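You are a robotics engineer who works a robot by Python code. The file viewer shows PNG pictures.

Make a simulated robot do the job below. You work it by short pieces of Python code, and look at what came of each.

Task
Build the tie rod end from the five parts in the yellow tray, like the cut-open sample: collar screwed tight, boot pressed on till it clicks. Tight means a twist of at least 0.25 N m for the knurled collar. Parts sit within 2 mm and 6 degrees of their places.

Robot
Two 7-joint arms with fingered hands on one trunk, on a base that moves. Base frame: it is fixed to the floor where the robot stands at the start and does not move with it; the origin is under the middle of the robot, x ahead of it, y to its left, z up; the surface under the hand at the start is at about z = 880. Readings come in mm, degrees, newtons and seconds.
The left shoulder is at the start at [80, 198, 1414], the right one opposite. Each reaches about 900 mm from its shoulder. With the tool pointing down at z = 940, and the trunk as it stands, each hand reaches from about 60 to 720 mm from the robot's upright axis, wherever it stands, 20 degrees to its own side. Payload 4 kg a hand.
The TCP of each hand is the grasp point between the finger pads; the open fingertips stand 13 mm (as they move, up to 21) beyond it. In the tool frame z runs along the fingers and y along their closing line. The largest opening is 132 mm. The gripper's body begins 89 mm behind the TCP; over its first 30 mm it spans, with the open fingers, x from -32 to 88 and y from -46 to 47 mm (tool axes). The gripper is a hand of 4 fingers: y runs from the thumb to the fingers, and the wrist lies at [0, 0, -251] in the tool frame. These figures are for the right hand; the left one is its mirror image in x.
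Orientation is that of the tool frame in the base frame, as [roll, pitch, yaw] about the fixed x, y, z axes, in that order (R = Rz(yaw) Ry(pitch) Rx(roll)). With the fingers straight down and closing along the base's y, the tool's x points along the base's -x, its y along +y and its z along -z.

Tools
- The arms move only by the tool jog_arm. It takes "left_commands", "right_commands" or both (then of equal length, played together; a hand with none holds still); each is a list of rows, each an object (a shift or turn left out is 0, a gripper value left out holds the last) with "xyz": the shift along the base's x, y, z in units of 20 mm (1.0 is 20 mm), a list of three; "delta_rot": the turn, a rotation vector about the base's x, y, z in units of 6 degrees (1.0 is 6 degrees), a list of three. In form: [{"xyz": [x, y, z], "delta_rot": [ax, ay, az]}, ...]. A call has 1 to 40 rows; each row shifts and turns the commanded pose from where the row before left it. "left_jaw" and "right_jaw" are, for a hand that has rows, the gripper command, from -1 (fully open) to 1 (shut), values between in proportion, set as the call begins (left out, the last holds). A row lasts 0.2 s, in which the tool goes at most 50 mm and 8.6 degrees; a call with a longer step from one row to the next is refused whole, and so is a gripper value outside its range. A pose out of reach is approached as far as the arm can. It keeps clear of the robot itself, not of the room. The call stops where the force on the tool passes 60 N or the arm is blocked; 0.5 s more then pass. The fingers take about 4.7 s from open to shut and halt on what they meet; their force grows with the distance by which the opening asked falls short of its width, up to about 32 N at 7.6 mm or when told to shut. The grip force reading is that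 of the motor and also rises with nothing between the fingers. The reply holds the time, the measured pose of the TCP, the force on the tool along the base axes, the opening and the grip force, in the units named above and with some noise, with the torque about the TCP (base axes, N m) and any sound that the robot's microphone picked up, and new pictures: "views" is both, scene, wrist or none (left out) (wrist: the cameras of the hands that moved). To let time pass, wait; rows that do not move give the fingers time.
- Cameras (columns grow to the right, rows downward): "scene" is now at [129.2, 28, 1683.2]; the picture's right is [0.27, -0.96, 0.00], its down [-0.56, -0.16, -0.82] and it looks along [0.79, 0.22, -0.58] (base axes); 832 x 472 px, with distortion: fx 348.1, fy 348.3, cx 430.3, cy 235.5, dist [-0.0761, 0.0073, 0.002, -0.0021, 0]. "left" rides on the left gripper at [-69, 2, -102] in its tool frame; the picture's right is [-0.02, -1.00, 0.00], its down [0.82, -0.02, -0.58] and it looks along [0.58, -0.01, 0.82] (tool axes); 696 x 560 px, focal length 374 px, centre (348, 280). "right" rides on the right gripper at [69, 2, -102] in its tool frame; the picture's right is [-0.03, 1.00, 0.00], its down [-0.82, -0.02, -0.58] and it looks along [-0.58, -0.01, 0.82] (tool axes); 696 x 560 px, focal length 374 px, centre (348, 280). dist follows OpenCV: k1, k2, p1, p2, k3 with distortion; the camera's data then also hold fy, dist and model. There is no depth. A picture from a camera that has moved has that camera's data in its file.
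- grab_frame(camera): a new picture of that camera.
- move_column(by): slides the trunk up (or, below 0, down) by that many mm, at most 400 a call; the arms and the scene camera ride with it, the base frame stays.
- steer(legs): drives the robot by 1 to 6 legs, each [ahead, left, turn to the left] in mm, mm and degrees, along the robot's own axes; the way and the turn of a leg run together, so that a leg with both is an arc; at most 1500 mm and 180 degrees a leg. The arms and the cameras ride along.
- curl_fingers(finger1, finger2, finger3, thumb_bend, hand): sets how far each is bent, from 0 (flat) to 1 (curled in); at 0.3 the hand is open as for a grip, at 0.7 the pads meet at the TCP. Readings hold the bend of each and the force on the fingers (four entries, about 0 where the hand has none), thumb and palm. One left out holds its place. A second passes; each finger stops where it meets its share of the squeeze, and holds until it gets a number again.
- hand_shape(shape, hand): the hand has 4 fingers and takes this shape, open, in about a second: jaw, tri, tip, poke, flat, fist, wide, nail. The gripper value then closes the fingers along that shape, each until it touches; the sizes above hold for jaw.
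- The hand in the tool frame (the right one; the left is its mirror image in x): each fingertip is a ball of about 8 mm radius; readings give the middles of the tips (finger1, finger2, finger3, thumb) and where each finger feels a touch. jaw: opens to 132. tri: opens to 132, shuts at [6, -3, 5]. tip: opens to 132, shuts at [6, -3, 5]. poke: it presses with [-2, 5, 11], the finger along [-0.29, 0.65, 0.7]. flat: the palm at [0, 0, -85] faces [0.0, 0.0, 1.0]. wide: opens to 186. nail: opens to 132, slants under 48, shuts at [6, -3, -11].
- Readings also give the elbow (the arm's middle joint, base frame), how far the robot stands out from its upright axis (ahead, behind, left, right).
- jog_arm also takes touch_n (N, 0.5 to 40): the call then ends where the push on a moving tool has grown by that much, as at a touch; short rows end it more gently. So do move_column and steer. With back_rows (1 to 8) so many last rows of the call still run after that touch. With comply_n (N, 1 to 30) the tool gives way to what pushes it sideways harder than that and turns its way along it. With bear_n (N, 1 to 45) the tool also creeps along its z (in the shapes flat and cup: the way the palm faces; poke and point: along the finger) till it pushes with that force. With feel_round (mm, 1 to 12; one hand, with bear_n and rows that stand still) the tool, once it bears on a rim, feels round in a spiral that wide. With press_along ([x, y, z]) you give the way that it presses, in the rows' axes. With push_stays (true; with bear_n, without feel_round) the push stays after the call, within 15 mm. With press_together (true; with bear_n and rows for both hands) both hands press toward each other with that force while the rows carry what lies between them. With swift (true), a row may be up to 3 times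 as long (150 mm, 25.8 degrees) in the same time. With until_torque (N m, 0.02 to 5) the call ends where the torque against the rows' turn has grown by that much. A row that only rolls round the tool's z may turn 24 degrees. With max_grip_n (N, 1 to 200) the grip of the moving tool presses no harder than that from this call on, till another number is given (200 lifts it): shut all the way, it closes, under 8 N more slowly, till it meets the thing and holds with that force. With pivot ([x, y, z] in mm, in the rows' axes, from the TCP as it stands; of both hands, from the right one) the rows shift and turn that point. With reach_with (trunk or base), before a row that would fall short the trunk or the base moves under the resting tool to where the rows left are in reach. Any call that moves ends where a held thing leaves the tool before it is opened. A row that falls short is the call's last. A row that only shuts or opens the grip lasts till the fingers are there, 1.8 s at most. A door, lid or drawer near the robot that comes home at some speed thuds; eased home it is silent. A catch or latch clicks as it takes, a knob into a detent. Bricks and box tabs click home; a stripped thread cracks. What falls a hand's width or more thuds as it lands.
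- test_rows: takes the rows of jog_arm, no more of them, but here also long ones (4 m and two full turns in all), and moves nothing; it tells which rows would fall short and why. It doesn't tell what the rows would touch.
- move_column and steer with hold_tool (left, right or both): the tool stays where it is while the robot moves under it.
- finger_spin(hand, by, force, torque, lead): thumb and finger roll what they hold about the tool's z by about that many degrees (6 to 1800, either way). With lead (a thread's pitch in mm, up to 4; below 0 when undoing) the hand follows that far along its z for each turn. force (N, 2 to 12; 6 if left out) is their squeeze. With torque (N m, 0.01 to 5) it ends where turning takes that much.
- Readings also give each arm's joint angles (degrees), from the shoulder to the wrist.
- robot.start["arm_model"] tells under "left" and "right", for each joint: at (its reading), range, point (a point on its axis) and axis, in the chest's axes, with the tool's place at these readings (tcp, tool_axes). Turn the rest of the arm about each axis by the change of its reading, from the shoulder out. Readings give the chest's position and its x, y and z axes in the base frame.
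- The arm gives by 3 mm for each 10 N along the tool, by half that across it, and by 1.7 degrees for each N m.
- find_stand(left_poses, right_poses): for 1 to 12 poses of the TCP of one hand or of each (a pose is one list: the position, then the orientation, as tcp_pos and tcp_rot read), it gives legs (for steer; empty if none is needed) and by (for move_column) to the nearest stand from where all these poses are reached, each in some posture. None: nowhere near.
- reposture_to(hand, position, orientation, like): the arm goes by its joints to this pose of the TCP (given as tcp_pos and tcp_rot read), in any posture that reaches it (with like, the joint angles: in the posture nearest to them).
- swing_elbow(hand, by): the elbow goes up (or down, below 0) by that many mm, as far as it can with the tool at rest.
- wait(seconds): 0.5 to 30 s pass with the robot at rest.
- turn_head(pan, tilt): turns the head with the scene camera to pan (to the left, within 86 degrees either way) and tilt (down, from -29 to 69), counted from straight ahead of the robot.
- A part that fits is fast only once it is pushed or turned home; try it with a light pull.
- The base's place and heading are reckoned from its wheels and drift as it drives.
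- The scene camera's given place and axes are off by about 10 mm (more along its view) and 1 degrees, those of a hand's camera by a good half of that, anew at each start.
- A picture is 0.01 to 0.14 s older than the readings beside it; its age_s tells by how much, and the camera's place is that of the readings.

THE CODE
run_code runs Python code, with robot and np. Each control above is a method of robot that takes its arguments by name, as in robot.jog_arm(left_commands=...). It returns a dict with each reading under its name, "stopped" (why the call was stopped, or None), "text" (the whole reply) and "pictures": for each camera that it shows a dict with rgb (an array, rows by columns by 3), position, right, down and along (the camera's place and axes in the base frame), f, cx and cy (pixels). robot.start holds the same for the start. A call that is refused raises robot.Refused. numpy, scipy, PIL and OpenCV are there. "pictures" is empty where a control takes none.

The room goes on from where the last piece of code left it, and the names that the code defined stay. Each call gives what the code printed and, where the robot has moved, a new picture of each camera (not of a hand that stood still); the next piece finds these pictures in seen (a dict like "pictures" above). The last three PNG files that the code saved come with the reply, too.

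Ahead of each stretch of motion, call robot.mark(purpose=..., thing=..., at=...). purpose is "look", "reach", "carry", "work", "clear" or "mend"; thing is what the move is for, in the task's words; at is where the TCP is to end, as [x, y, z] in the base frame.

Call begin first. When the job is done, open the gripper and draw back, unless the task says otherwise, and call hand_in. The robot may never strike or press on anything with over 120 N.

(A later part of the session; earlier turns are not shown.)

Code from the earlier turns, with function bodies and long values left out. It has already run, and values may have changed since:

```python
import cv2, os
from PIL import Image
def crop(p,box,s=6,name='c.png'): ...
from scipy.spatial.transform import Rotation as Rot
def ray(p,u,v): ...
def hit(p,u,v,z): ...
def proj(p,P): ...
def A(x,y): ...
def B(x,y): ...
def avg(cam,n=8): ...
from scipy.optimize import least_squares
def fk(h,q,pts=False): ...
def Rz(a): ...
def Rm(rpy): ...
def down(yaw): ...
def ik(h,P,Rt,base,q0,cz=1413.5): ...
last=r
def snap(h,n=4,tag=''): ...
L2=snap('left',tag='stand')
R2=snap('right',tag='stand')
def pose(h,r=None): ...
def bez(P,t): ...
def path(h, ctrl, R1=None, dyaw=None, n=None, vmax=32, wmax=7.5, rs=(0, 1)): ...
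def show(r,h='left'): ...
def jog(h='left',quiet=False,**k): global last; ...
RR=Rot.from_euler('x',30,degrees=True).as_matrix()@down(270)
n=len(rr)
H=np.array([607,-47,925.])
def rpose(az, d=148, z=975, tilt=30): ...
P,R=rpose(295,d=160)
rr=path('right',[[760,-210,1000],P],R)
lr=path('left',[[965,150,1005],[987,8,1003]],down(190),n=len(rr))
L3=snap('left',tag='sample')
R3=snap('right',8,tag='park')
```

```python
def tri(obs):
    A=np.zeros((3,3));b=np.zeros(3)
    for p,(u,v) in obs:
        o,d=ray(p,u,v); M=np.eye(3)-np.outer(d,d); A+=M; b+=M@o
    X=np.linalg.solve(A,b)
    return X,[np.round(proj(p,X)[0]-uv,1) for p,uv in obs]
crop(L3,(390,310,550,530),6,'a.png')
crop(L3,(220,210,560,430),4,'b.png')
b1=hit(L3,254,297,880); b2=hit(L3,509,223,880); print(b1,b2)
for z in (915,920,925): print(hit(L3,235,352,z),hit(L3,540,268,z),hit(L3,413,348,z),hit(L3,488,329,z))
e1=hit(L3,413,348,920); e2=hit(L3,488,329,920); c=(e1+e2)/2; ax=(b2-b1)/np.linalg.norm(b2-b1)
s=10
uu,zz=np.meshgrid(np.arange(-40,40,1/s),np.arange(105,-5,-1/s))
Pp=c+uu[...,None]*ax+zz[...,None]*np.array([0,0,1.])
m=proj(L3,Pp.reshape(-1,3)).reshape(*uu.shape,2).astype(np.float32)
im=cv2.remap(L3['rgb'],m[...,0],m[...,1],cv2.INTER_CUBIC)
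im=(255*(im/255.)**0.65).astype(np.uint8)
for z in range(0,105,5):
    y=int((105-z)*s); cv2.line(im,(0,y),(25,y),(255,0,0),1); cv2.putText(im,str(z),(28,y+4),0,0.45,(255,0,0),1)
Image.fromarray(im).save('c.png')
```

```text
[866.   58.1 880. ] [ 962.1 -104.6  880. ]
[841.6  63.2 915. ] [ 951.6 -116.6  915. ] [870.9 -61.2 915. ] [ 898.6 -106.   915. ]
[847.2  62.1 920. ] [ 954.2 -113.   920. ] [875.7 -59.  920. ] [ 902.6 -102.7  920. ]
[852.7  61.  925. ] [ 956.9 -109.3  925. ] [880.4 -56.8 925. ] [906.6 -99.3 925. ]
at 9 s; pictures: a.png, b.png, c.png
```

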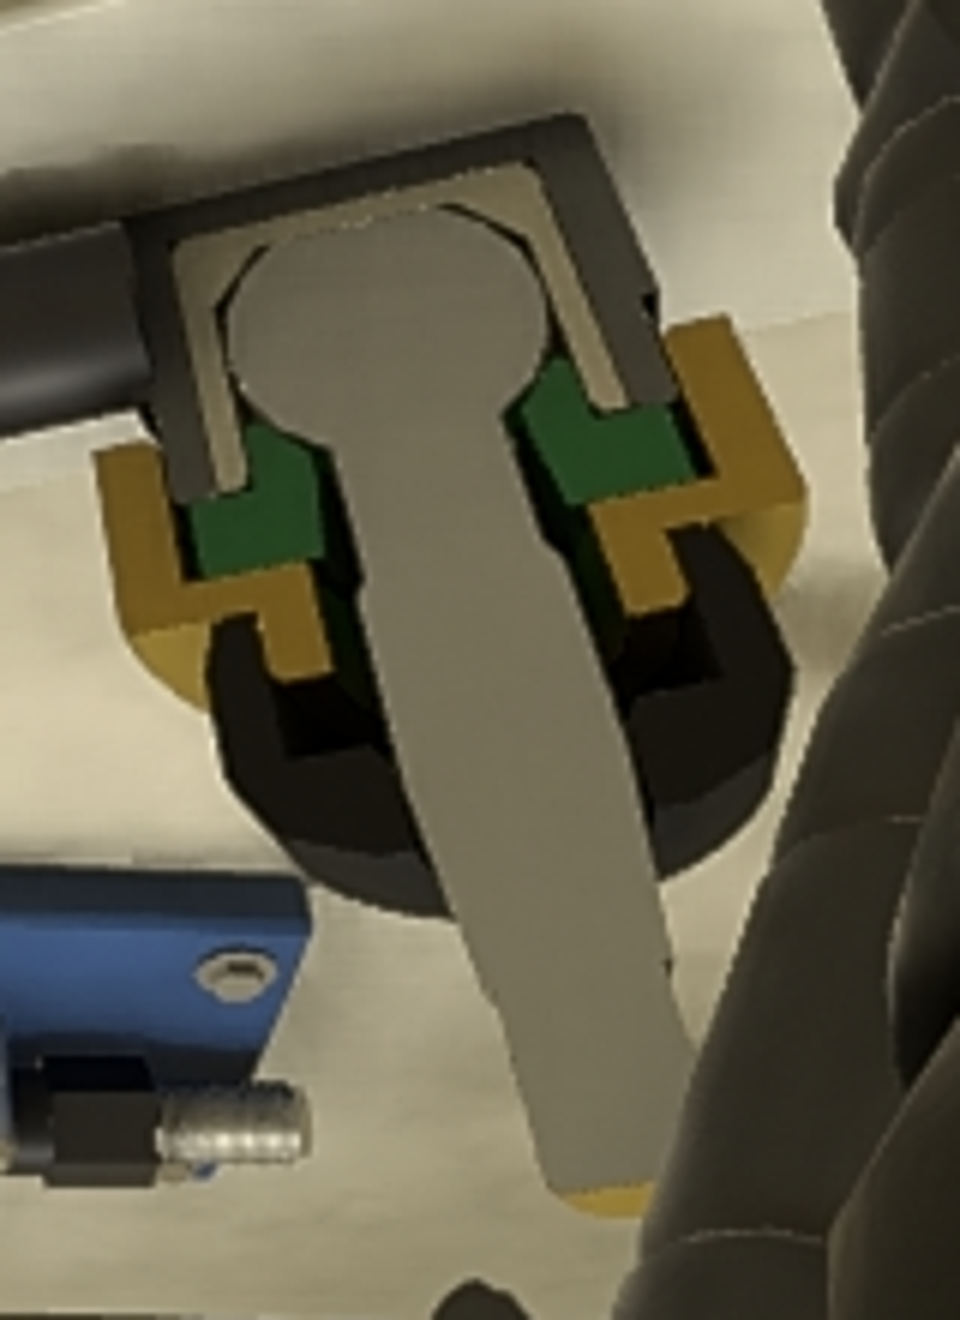

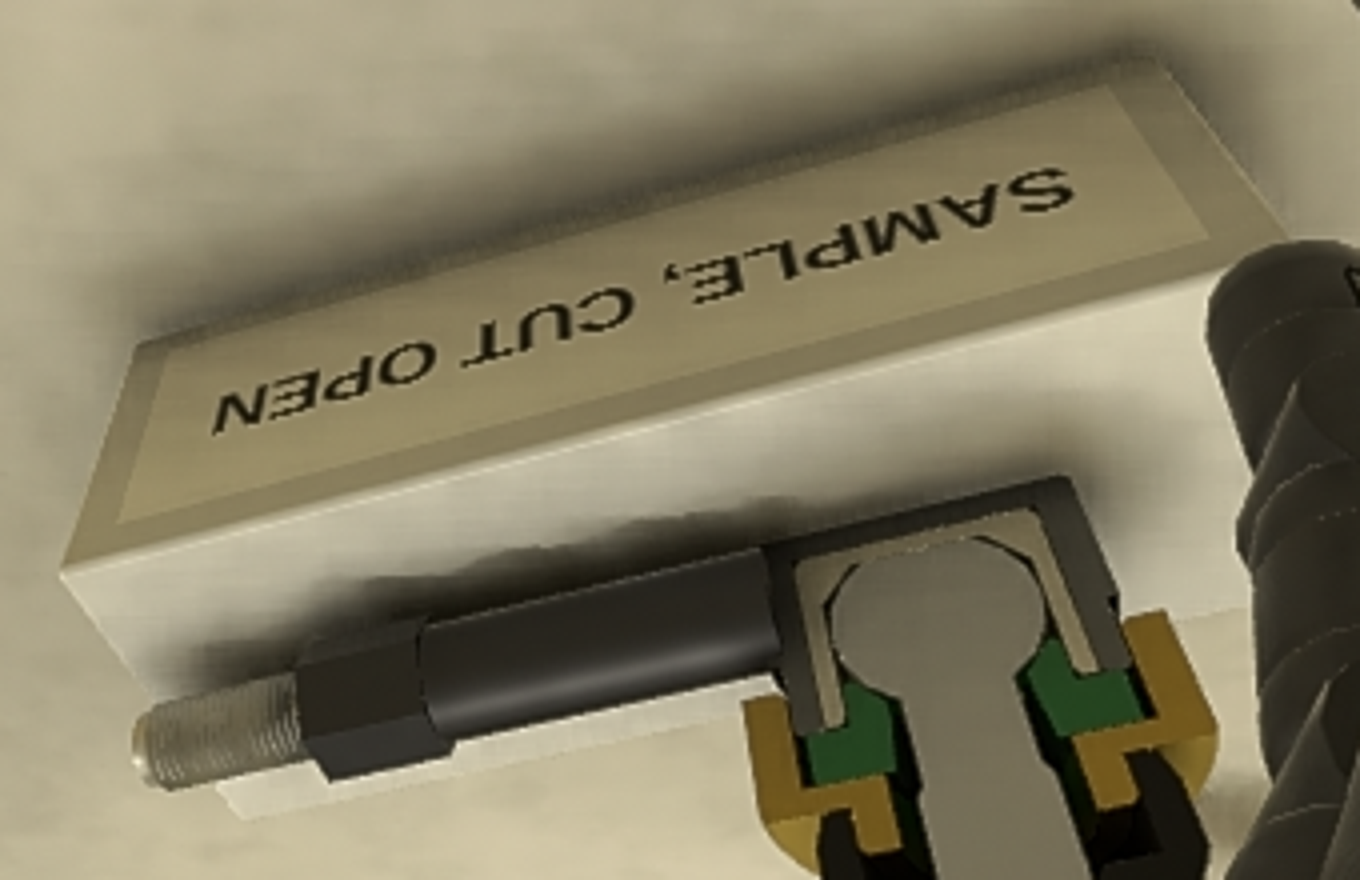

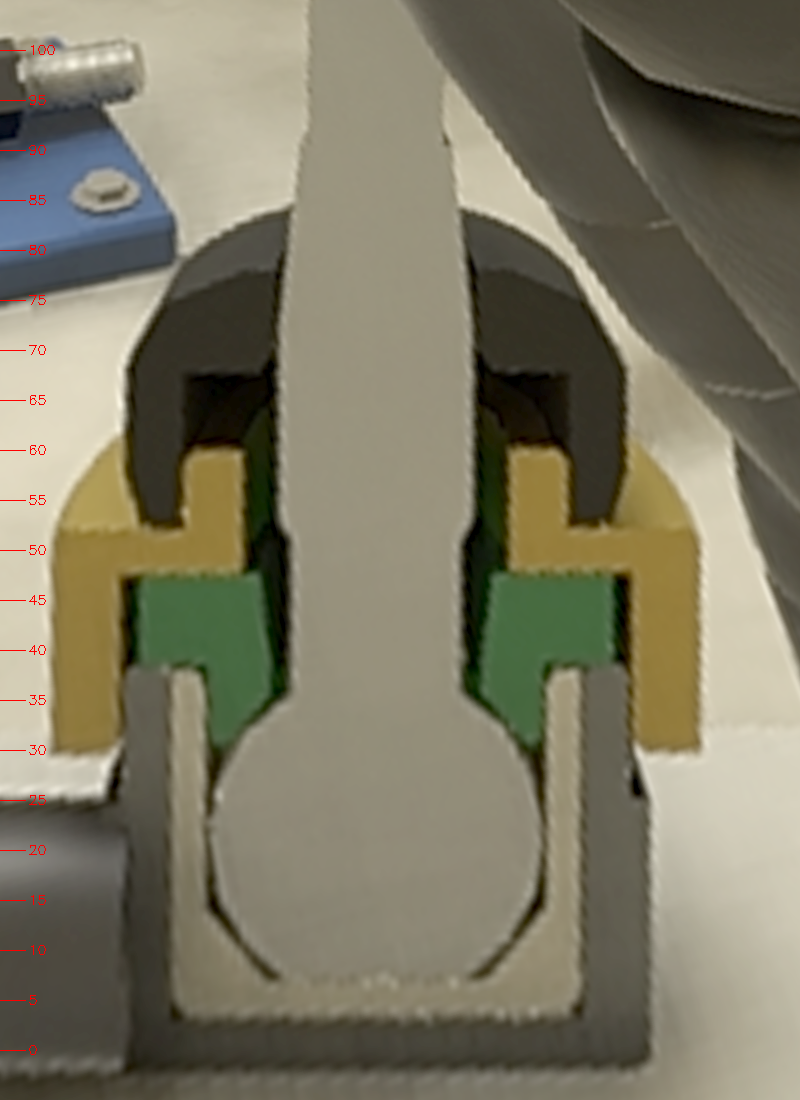

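```python
def sphere_outline(p,C,r,n=60):
    d=C-p['position']; L=np.linalg.norm(d); d/=L
    a=np.cross(d,[0.3,0.5,0.1]); a/=np.linalg.norm(a); b=np.cross(d,a)
    t=np.linspace(0,2*np.pi,n); rr=r*np.sqrt(1-(r/L)**2)
    return proj(p,C-d*r*r/L+rr*(np.outer(np.cos(t),a)+np.outer(np.sin(t),b)))
def circ(c,r,n=90):
    t=np.linspace(0,2*np.pi,n); return np.array(c,float)+r*np.stack([np.cos(t),np.sin(t),0*t],1)
def over(p,box,s,curves,name,g=1.0,flip=False):
    im=np.array(Image.fromarray(p['rgb']).crop(box).resize(((box[2]-box[0])*s,(box[3]-box[1])*s),Image.BICUBIC))
    im=(255*(im/255.)**g).astype(np.uint8)
    cols=[(255,0,0),(0,255,255),(255,0,255),(0,255,0),(0,80,255)]
    for i,c in enumerate(curves):
        q=((np.array(c)+0.5-box[:2])*s)
        for x,y in q: cv2.circle(im,(int(x),int(y)),1,cols[i%5],-1)
    if flip: im=im[::-1,::-1]
    Image.fromarray(im).save(name)
def tips(p):
    h=p['cam']; P,R=pose(h,p['read']); return P+np.array(p['read'][h+'_fingertips'])@R.T
over(L3,(0,130,696,400),2,[sphere_outline(L3,c,8) for c in tips(L3)],'a.png',0.6)
over(R3,(0,130,696,400),2,[sphere_outline(R3,c,8) for c in tips(R3)],'b.png',0.6)
for p in (L2,L3,R2,R3):
    P,R=pose(p['cam'],p['read']); print(R.T@(p['position']-P),np.round(R.T@p['right'],4).tolist(),np.round(R.T@p['along'],4).tolist())
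S3=avg('scene',8)
print('green',hit(S3,305,365,897),'stud ball',hit(S3,285,414,895))
print('cup',hit(L2,112,249,912))
```

```text
[ -70.9    1.4 -102.5] [-0.0256, -0.9996, 0.001] [0.5772, -0.014, 0.8164]
[ -68.7    2.  -103.1] [-0.0233, -0.9997, -0.0003] [0.5769, -0.0137, 0.8167]
[  66.6    2.7 -103.3] [-0.0265, 0.9997, 0.0005] [-0.5755, -0.0156, 0.8176]
[  69.4    1.9 -102. ] [-0.0243, 0.9997, -0.0001] [-0.578, -0.0139, 0.816]
green [1025.6  341.   897. ] stud ball [895.6 353.1 895. ]
cup [804. 296. 912.]
at 9 s; pictures: a.png, b.png
```

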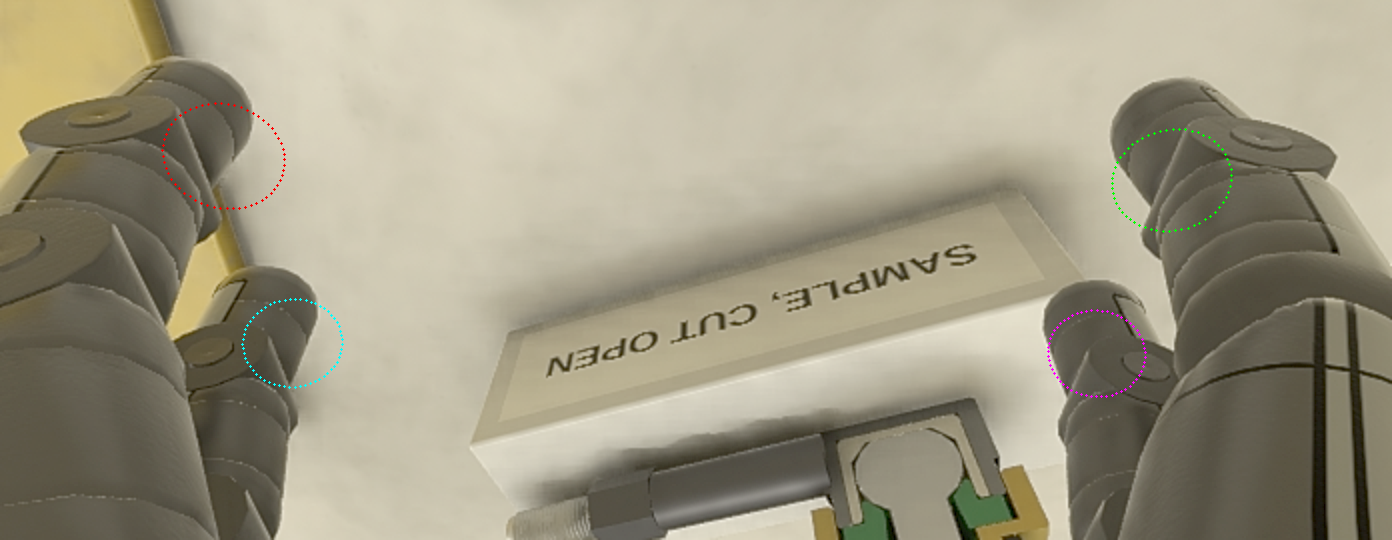

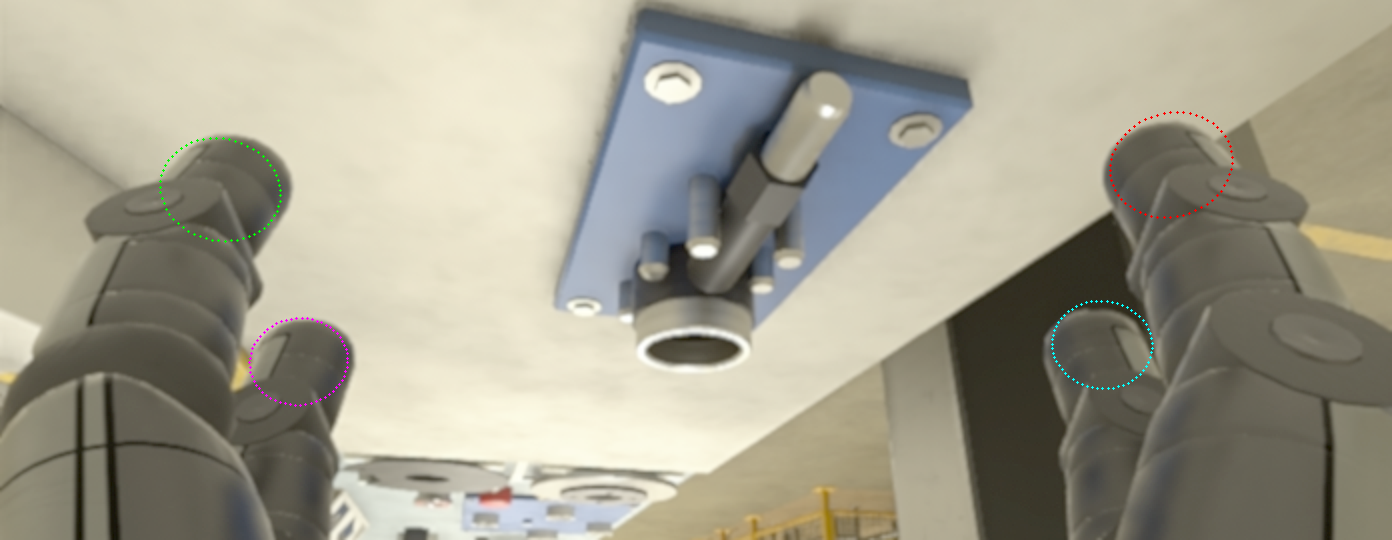

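```python
robot.mark(purpose='reach',thing='white cup (lower seat)',at=[806,298,910])
r=jog(left_commands=path('left',[[960,120,1035],[870,245,1020]],down(100),dyaw=-90,rs=(0.1,1)),left_jaw=-0.45)
L4=snap('left',6,tag='way1')
```

```text
stopped: None
  clock: 13.3
  left_tcp_pos: [870.2, 245.3, 1023.2]
  left_tcp_rot: [180.0, 0.1, 100.1]
  left_ft_force: [0.8, 0.2, -0.9]
  left_wrist_torque: [0.0, -0.02, -0.01]
  left_grip_width: 93.1
  left_gripper_force: 0.1
  left_shape: jaw
  left_bend: [0.41, 0.41, 0.41, 0.42]
  left_finger forces: [0.0, 0.0, 0.0, 0.0, 0.0, 0.0]
  left_fingertips: [[-17.3, 54.3, 4.8], [18.7, 55.1, 5.4], [18.1, -55.6, 5.6], [-17.6, -55.3, 4.5]]
  left_joint angles: [23.2, -21.0, 68.9, 68.8, 69.3, -158.5, 72.2]
  left joints allow a turn about the tool's z of: [250.0, -110.0]
at 13 s; pictures: scene, left
```

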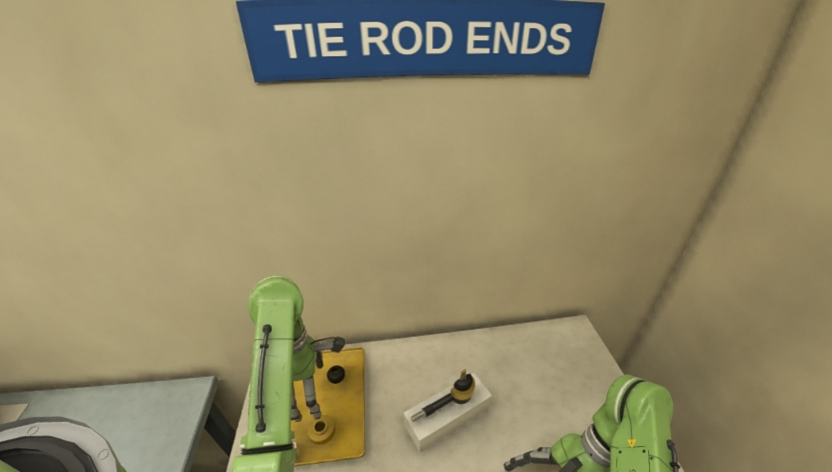

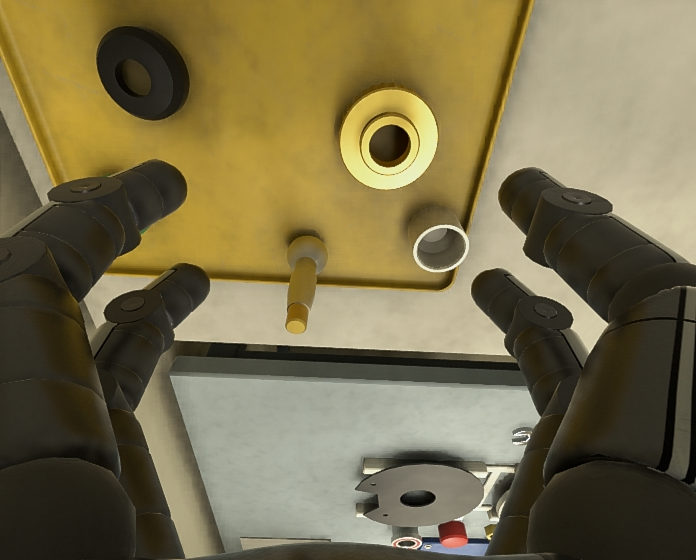

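```python
r=jog(left_commands=path('left',[[812,255,1020],[802,295,975]],down(25),dyaw=-75),left_jaw=-0.2)
L5=snap('left',6,tag='overcup')
```

```text
stopped: None
  clock: 16.3
  left_tcp_pos: [804.3, 295.9, 974.4]
  left_tcp_rot: [-179.6, -0.1, 24.9]
  left_ft_force: [-0.7, 0.3, -0.6]
  left_wrist_torque: [0.0, -0.03, 0.0]
  left_grip_width: 78.8
  left_gripper_force: 0.1
  left_shape: jaw
  left_bend: [0.46, 0.46, 0.46, 0.47]
  left_finger forces: [0.0, 0.0, 0.0, 0.0, 0.0, 0.0]
  left_fingertips: [[-18.0, 46.7, 5.6], [18.2, 47.5, 5.6], [17.4, -47.3, 4.3], [-18.0, -47.1, 4.9]]
  left_joint angles: [33.4, -21.7, 44.2, 94.6, 70.3, -160.1, -11.9]
  left joints allow a turn about the tool's z of: [160.0, -90.0]
at 16 s; pictures: scene, left
```

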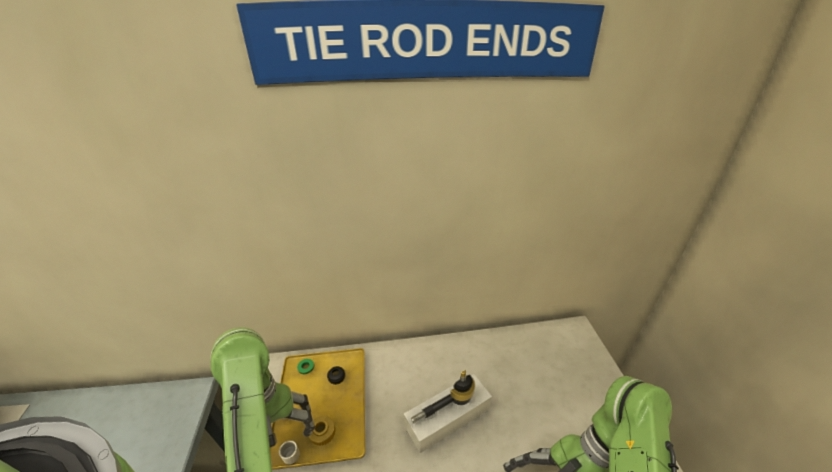

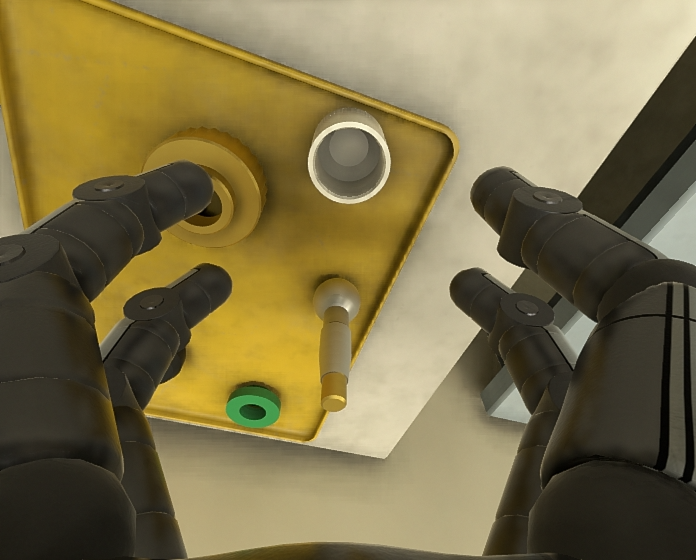

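```python
NOM={}
for h in ('left','right'):
    p=robot.start['pictures'][h]; P,R=pose(h,robot.start)
    Rc=np.stack([p['right'],p['down'],p['along']],1)
    NOM[h]=(R.T@(p['position']-P),R.T@Rc); print(h,np.round(NOM[h][0],2).tolist(),np.round(NOM[h][1].T,4).tolist())
def camR(p):
    U,_,V=np.linalg.svd(np.stack([p['right'],p['down'],p['along']],1)); return U@V
def toolof(p):
    t,Rc=NOM[p['cam']]; R=camR(p)@Rc.T; U,_,V=np.linalg.svd(R); R=U@V; return p['position']-R@t,R
for p in (L2,L3,L4,L5,R2,R3):
    P,R=toolof(p); print(P,Rot.from_matrix(R).as_euler('xyz',degrees=True),p['read'][p['cam']+'_tcp_pos'],p['read'][p['cam']+'_tcp_rot'])
for i in range(5):
    q=robot.grab_frame(camera='left')['pictures']['left']; print(q['position'],q['along'].tolist(),q['age_s'])
crop(L5,(290,95,410,215),8,'a.png'); crop(L4,(270,70,490,345),4,'b.png'); crop(L5,(210,260,380,440),6,'c.png')
```

```text
left [-68.5, 2.6, -101.1] [[-0.0261, -0.9997, -0.0006], [0.8165, -0.021, -0.5769], [0.5769, -0.0156, 0.8167]]
right [68.53, 1.17, -100.22] [[-0.0258, 0.9997, 0.003], [-0.817, -0.0194, -0.5762], [-0.5761, -0.0173, 0.8173]]
[806.3 160.7 988.4] [-180.    -0.2  163.9] [804.3, 162.3, 987.0] [-179.9, -0.2, 163.9]
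[ 984.4    7.5 1003.6] [ 179.8   -0.  -170.3] [984.1, 7.9, 1001.6] [179.8, 0.0, -170.1]
[ 869.7  244.8 1024.6] [180.  -0. 100.] [870.2, 245.3, 1023.2] [180.0, 0.1, 100.1]
[802.  296.9 977.5] [-179.8   -0.1   24.8] [804.3, 295.9, 974.4] [-179.6, -0.1, 24.9]
[ 799.4 -117.2  987.9] [179.9  -0.2 163.9] [797.1, -118.4, 984.9] [-180.0, -0.2, 163.9]
[ 672.8 -193.9  977.7] [179.9  30.3 -64.9] [673.2, -192.0, 976.4] [180.0, 30.2, -65.0]
[ 741.   265.4 1078.5] [0.5162, 0.2597, -0.8162] 0.107
[ 741.   265.4 1078.5] [0.5162, 0.2597, -0.8162] 0.107
[ 741.   265.4 1078.5] [0.5162, 0.2597, -0.8162] 0.107
[ 741.   265.4 1078.5] [0.5162, 0.2597, -0.8162] 0.107
[ 741.   265.4 1078.5] [0.5162, 0.2597, -0.8162] 0.107
at 16 s; pictures: a.png, b.png, c.png
```

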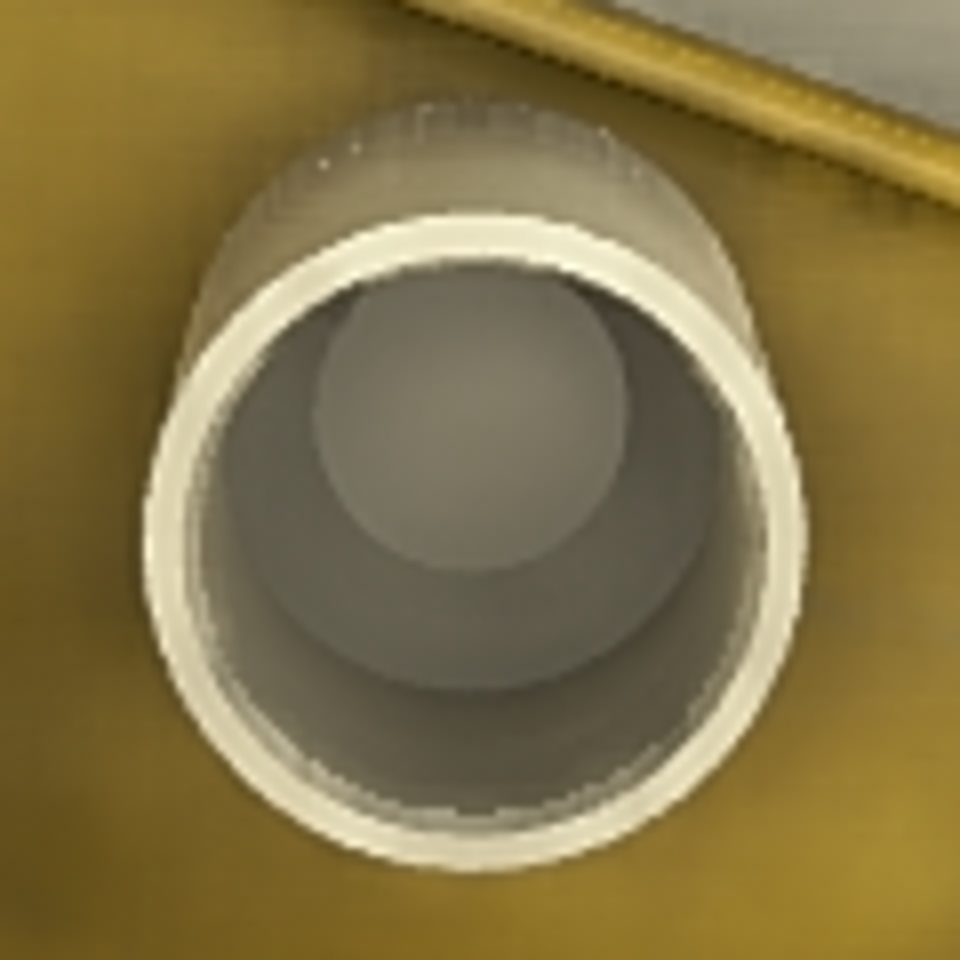

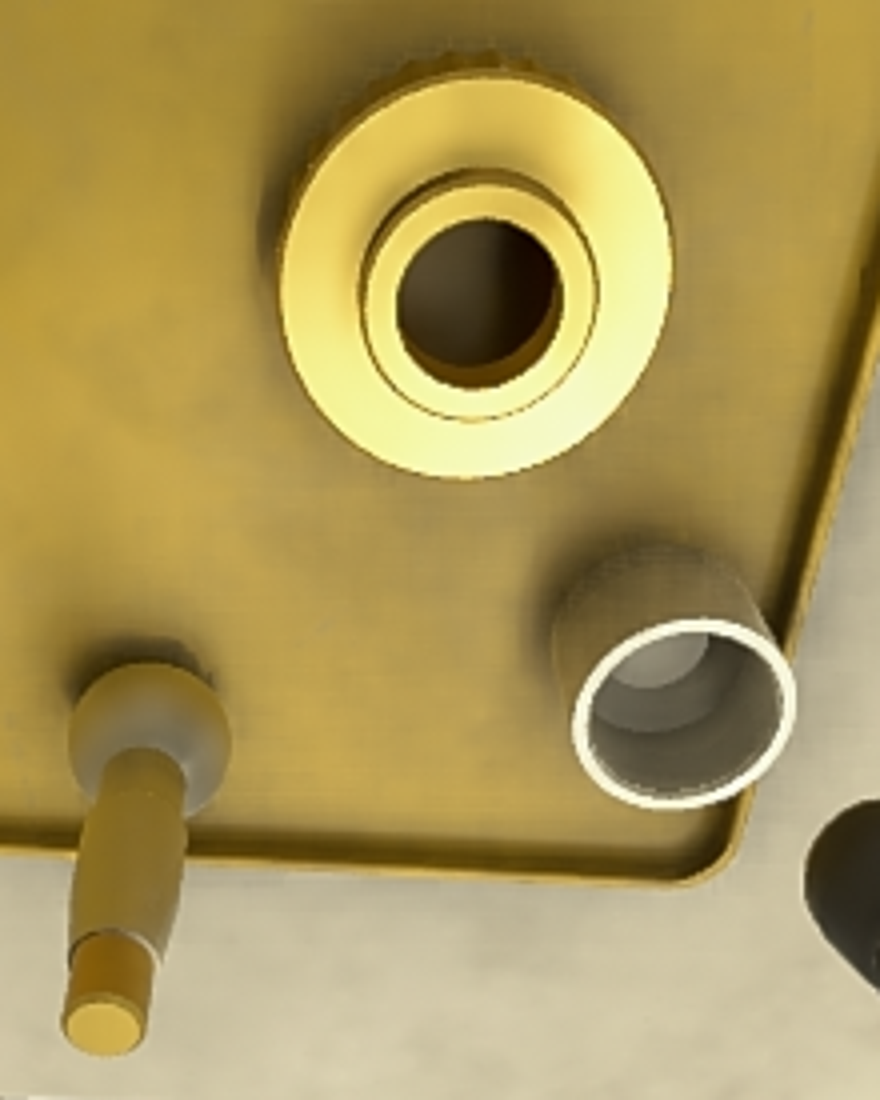

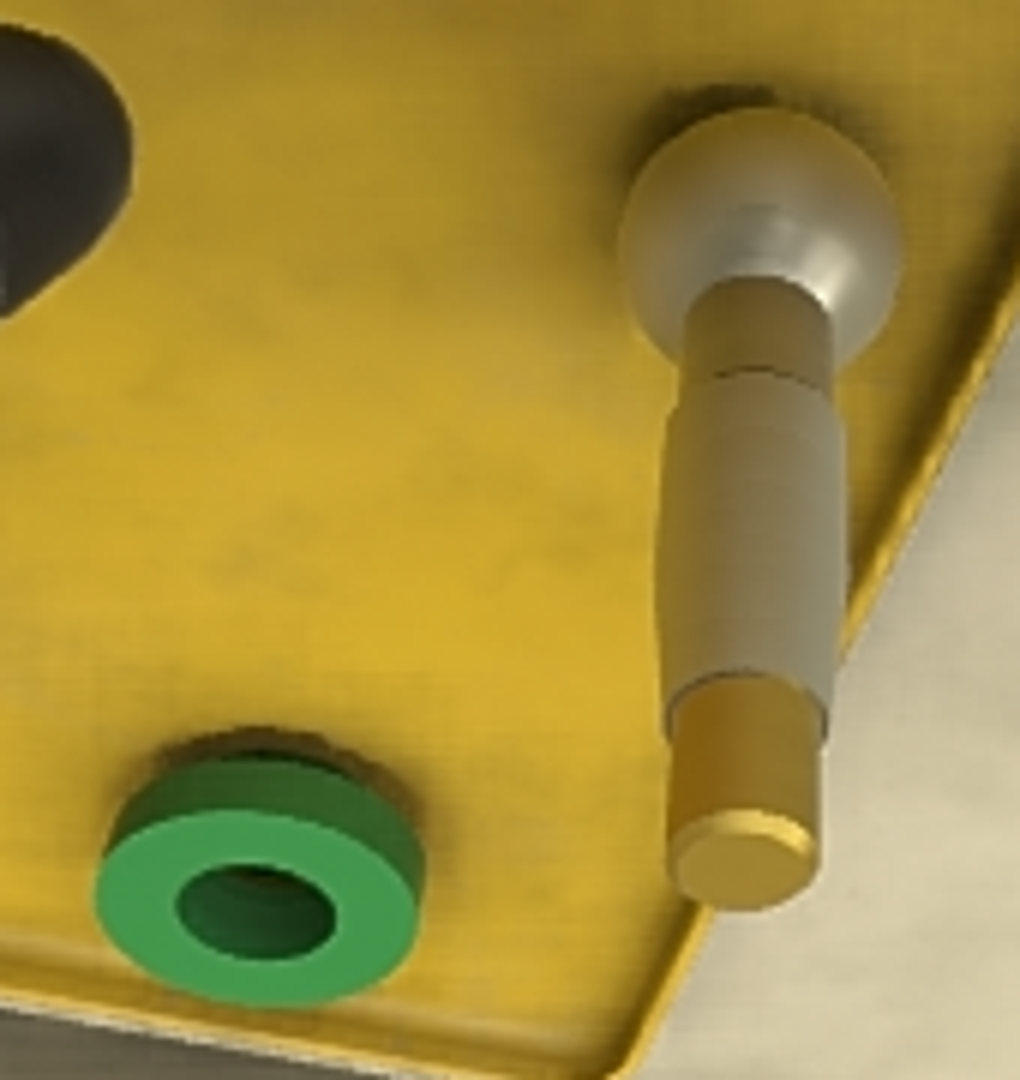

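```python
print(last['chest position'],last['chest axes'])
last=robot.wait(seconds=0.5); show(last,'both'); print(last['chest position'],last['chest axes'],last['robot x, y, heading'])
for h in ('left','right'):
    q=robot.grab_frame(camera=h)['pictures'][h]; P,R=pose(h); print(q['position'],R.T@(q['position']-P),np.round((R.T@camR(q)).T,4).tolist())
```

```text
[364.4, 30.9, 1417.7] [[0.9608, -0.2773, -0.0013], [0.2773, 0.9608, -0.0004], [0.0013, 0.0, 1.0]]
stopped: None
  clock: 16.8
  left_tcp_pos: [804.6, 296.2, 974.7]
  left_tcp_rot: [-179.6, -0.1, 24.9]
  left_ft_force: [0.2, -0.5, 1.1]
  left_mean force: [-0.02, 0.18, 0.16]
  left_wrist_torque: [-0.01, 0.01, 0.01]
  left_grip_width: 78.8
  left_gripper_force: 0.0
  left_shape: jaw
  left_bend: [0.46, 0.46, 0.46, 0.47]
  left_finger forces: [0.1, 0.0, 0.0, 0.0, 0.0, 0.1]
  left_fingertips: [[-18.0, 46.7, 5.6], [18.2, 47.5, 5.6], [17.4, -47.3, 4.3], [-18.0, -47.1, 4.9]]
  left_joint angles: [33.4, -21.7, 44.3, 94.5, 70.4, -160.2, -11.8]
  right_tcp_pos: [673.9, -190.7, 978.0]
  right_tcp_rot: [180.0, 30.2, -65.0]
  right_ft_force: [0.4, -0.9, 0.4]
  right_mean force: [0.07, 0.2, -0.26]
  right_wrist_torque: [0.03, 0.0, -0.01]
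  right_grip_width: 131.8
  right_gripper_force: 0.1
  right_shape: jaw
  right_bend: [0.3, 0.3, 0.3, 0.3]
  right_finger forces: [0.0, 0.0, 0.0, 0.1, 0.0, 0.1]
  right_fingertips: [[17.7, 74.0, 4.9], [-17.8, 73.6, 4.8], [-18.2, -73.9, 4.8], [17.3, -74.2, 4.4]]
  right_joint angles: [4.1, -34.1, 82.6, 48.2, 132.8, 160.2, -108.9]
[364.5, 31.0, 1417.7] [[0.9608, -0.2773, -0.0013], [0.2773, 0.9608, -0.0004], [0.0014, 0.0, 1.0]] [364.5, 33.5, -16.0]
[ 741.4  265.5 1078.8] [ -70.1    0.5 -104.2] [[-0.0257, -0.9997, 0.0017], [0.8171, -0.022, -0.5761], [0.5759, -0.0134, 0.8174]]
[ 718.8 -293.2 1029.7] [  70.7    2.6 -101. ] [[-0.0244, 0.9997, -0.0006], [-0.8158, -0.0202, -0.578], [-0.5779, -0.0136, 0.816]]
at 17 s; pictures: scene
```

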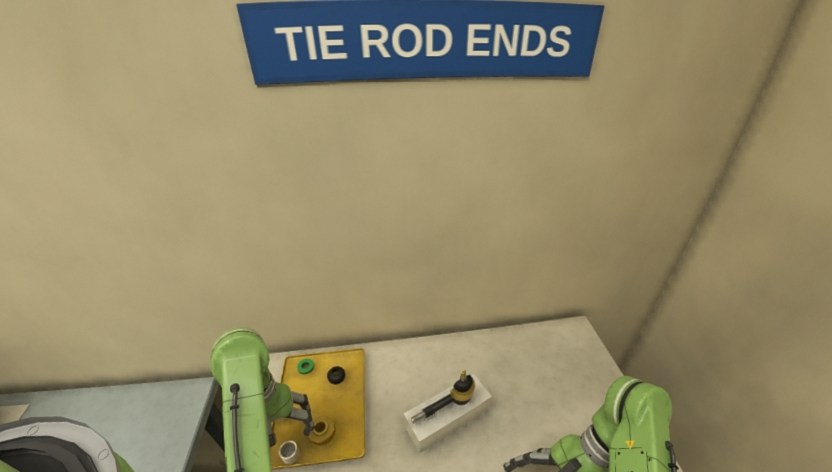

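```python
from scipy.ndimage import map_coordinates, gaussian_filter1d
print(R3['position'])
def orth(M):
    U,_,V=np.linalg.svd(M); return U@V
NOM['left']=(np.array([-69,2,-102.]),orth(np.array([[-0.0252,-0.9997,0.0004],[0.8165,-0.021,-0.5769],[0.5769,-0.0142,0.8167]]).T))
NOM['right']=(np.array([69,2,-102.]),orth(np.array([[-0.0252,0.9997,0.0007],[-0.8165,-0.0202,-0.5769],[-0.5769,-0.015,0.8167]]).T))
def edges(p,curve,w=3,thr=4,closed=True):
    im=p['rgb'].astype(float); c=np.array(curve); t=np.gradient(c,axis=0); t/=np.linalg.norm(t,axis=1)[:,None]
    nn=np.stack([t[:,1],-t[:,0]],1); s=np.arange(-w-1,w+1.01,0.1); out=[]
    for q,n in zip(c,nn):
        xy=q+s[:,None]*n
        v=np.stack([map_coordinates(im[...,k],[xy[:,1],xy[:,0]],order=1) for k in range(3)],1)
        g=np.linalg.norm(gaussian_filter1d(v,6,axis=0,order=1),axis=1)*10
        i=10+np.argmax(g[10:-10])
        if g[i]>thr and 10<i<len(s)-11: out.append(xy[i])
    return np.array(out)
def ell(pts,n=50):
    pts=np.array(pts,np.float32); (cx,cy),(a,b),th=cv2.fitEllipse(pts); t=np.linspace(0,2*np.pi,n,endpoint=False); th=np.radians(th)
    return np.stack([cx+a/2*np.cos(t)*np.cos(th)-b/2*np.sin(t)*np.sin(th),cy+a/2*np.cos(t)*np.sin(th)+b/2*np.sin(t)*np.cos(th)],1)
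def Z(o,s,pts): return np.array(pts,float)/s+o-0.5
OBS=[] # (name,kind,picture,points)
OBS.append(('cup','c',L5,edges(L5,ell(Z((290,95),8,[(142,545),(475,212),(807,540),(478,873),(240,308),(712,777)])),1.5)))
OBS.append(('cup','c',L4,edges(L4,ell(Z((270,70),4,[(571,730),(697,617),(797,697),(672,809),(610,650),(760,775)])),1.5)))
OBS.append(('cup','c',L2,Z((60,30),4,[(190,765),(260,788),(320,845),(345,915),(132,946),(185,979)])))
OBS.append(('cupfloor','c',L5,Z((290,95),8,[(314,410),(470,571),(628,408),(358,521),(583,521),(340,325),(600,322)])))
OBS.append(('cupfloor','c',L4,Z((270,70),4,[(606,675),(640,688),(680,677),(702,655),(709,636)])))
OBS.append(('colhole','c',L4,edges(L4,ell(Z((270,70),4,[(397,308),(487,218),(564,297),(473,389),(425,246),(537,360)])),1.5)))
OBS.append(('colhole','c',L2,edges(L2,ell(Z((60,30),4,[(277,360),(355,278),(496,420),(415,496),(455,327),(318,450)])),1.5)))
OBS.append(('coltop','c',L4,edges(L4,ell(Z((270,70),4,[(281,290),(485,78),(671,265),(465,478),(345,135),(610,418)])),1.5)))
OBS.append(('coltop','c',L2,edges(L2,ell(Z((60,30),4,[(156,280),(335,98),(656,425),(478,608),(555,208),(250,490)])),2)))
OBS.append(('studtop','p',L4,Z((270,70),4,[(103,1028)])))
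OBS.append(('studtop','p',L5,Z((210,260),6,[(743,872)])))
OBS.append(('ball','s',L4,Z((270,70),4,[(68,738),(152,662),(232,738),(92,685),(210,684),(85,790),(212,795)])))
OBS.append(('ball','s',L5,Z((210,260),6,[(618,248),(762,106),(904,248),(660,148),(862,148),(650,338),(872,338)])))
OBS.append(('tcorner','p',L2,np.array([[263,510.]])))
# finger tip outlines
def tipedges(p,pc):
    h=p['cam']; P,R=toolof(p); out=[]
    T=np.array(p['read'][h+'_fingertips']); y=p['read'][h+'_grip_width']/2+8
    for t in T:
        tt=np.array([18*np.sign(t[0]),y*np.sign(t[1]),5.]); out.append(tt)
    return out
crop(L5,(150,140,250,330),5,'a.png'); crop(L5,(435,150,545,330),5,'b.png')
over(L2,(60,30,260,300),4,[o[3] for o in OBS if o[2] is L2],'c.png')
CAL={'left':np.zeros(6),'right':np.zeros(6)}
def cal(p,x=None,dp=None,useread=False):
    h=p['cam']; x=CAL[h] if x is None else x
    P,R=pose(h,p['read']) if useread else toolof(p)
    if dp is not None: P=P+dp[:3]; R=Rot.from_rotvec(np.radians(dp[3:])).as_matrix()@R
    Rc=R@Rot.from_rotvec(np.radians(x[3:])).as_matrix()@NOM[h][1]
    return dict(rgb=p['rgb'],f=p['f'],cx=p['cx']-.5,cy=p['cy']-.5,position=P+R@(NOM[h][0]+x[:3]),right=Rc[:,0],down=Rc[:,1],along=Rc[:,2])
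def rays(p,uv):
    uv=np.atleast_2d(uv); d=np.outer((uv[:,0]-p['cx'])/p['f'],p['right'])+np.outer((uv[:,1]-p['cy'])/p['f'],p['down'])+p['along']
    return d/np.linalg.norm(d,axis=1)[:,None]
def resid(kind,pc,pts,g):
    if kind=='p': return (proj(pc,g[:3])-pts).ravel()
    d=rays(pc,pts); o=pc['position']; w=min(1,np.sqrt(6/len(pts)))
    if kind=='s':
        v=g[:3]-o; return w*(np.linalg.norm(np.cross(d,v),axis=1)-g[3])*pc['f']/np.linalg.norm(v)
    X=o+d*((g[2]-o[2])/d[:,2])[:,None]; e=X[:,:2]-g[:2]; rr=np.linalg.norm(e,axis=1); e=np.c_[e/rr[:,None],0*rr]
    Y=g[:3]+g[3]*e; a=proj(pc,Y); t=proj(pc,Y+0.01*np.cross([0,0,1],e))-a; t/=np.linalg.norm(t,axis=1)[:,None]
    return w*((pts-a)[:,0]*t[:,1]-(pts-a)[:,1]*t[:,0])
G=dict(cup=[804,296,912,18],cupfloor=[804,296,885,9],colhole=[857,236,910,12],coltop=[857,236,903,28],studtop=[890,335,980],ball=[890,335,895,15],tcorner=[421,369,880])
def bundle(useread=False,sp=0.3,sr=0.05,extra=None,verbose=True):
    names=[n for n in G if any(o[0]==n for o in OBS)]; pics=[]
    for o in OBS:
        if not any(o[2] is p for p in pics): pics.append(o[2])
    x0=np.r_[CAL['left'],CAL['right'],np.zeros(6*len(pics)),np.concatenate([G[n] for n in names])]
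    def un(x):
        c={'left':x[:6],'right':x[6:12]}; dp=x[12:12+6*len(pics)].reshape(-1,6); i=12+6*len(pics); g={}
        for n in names: g[n]=x[i:i+len(G[n])]; i+=len(G[n])
        return c,dp,g
    def f(x,split=False):
        c,dp,g=un(x); pcs={id(p):cal(p,c[p['cam']],d,useread) for p,d in zip(pics,dp)}
        r=[resid(k,pcs[id(p)],pts,g[n])/0.4 for n,k,p,pts in OBS]
        if split: return r
        r+=[x[:12]/np.tile([5,5,5,.7,.7,.7],2),(dp/[sp,sp,sp,sr,sr,sr]).ravel(),1e-3*(x-x0)]
        if extra: r+=extra(c,g)
        return np.concatenate(r)
    s=least_squares(f,x0); c,dp,g=un(s.x); sd=np.sqrt(np.diag(np.linalg.inv(s.jac.T@s.jac)))
    if verbose:
        print('cost',round(s.cost,1),'L',np.round(c['left'],2).tolist(),'sd',np.round(sd[:6],2).tolist(),'R',np.round(c['right'],2).tolist())
        for n in names: print('  ',n,g[n],un(sd)[2][n],[round(float(np.linalg.norm(r)*.4),1) for r,o in zip(f(s.x,True),OBS) if o[0]==n])
    return c,g,dp
bundle(False); bundle(True);
```

```text
[ 718.5 -293.7 1029.6]
cost 17.5 L [8.07, -1.08, -0.09, 0.12, -0.05, -0.31] sd [1.02, 0.63, 5.0, 0.14, 0.28, 0.24] R [-0.0, 0.0, 0.0, 0.0, -0.0, -0.0]
   cup [795.5 295.5 913.9  18.2] [0.4 0.4 5.1 0.1] [0.6, 0.7, 1.1]
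   cupfloor [795.4 295.6 886.    9.9] [0.4 0.4 5.2 0.1] [0.5, 0.9]
   colhole [845.7 239.3 911.2  11.8] [0.3 0.5 5.2 0.1] [0.3, 0.4]
   coltop [845.7 239.3 904.1  28. ] [0.3 0.5 5.2 0.2] [0.4, 0.4]
   studtop [880.7 329.8 971.4] [0.5 0.5 5.1] [0.4, 0.3]
   ball [880.5 329.8 895.3  14.7] [0.5 0.5 5.2 0.1] [0.7, 0.3]
   tcorner [417.4 364.3 882.8] [829.9 405.8 382.9] [0.0]
cost 13.2 L [6.86, -2.62, -0.08, 0.11, 0.13, 0.23] sd [1.01, 0.63, 5.0, 0.14, 0.28, 0.24] R [-0.0, 0.0, 0.0, 0.0, 0.0, 0.0]
   cup [795.6 295.1 913.7  18.1] [0.4 0.4 5.1 0.1] [0.5, 0.7, 1.1]
   cupfloor [795.6 295.3 886.1   9.8] [0.4 0.4 5.2 0.1] [0.4, 0.9]
   colhole [845.3 238.5 911.1  11.8] [0.3 0.5 5.2 0.1] [0.3, 0.4]
   coltop [845.2 238.5 904.   27.9] [0.3 0.5 5.2 0.2] [0.4, 0.3]
   studtop [880.9 328.6 970.6] [0.5 0.5 5.1] [0.1, 0.1]
   ball [880.8 328.7 894.9  14.7] [0.5 0.5 5.2 0.1] [0.6, 0.3]
   tcorner [418.6 367.6 883.6] [826.8 414.  380.8] [0.0]
at 17 s; pictures: a.png, b.png, c.png
```

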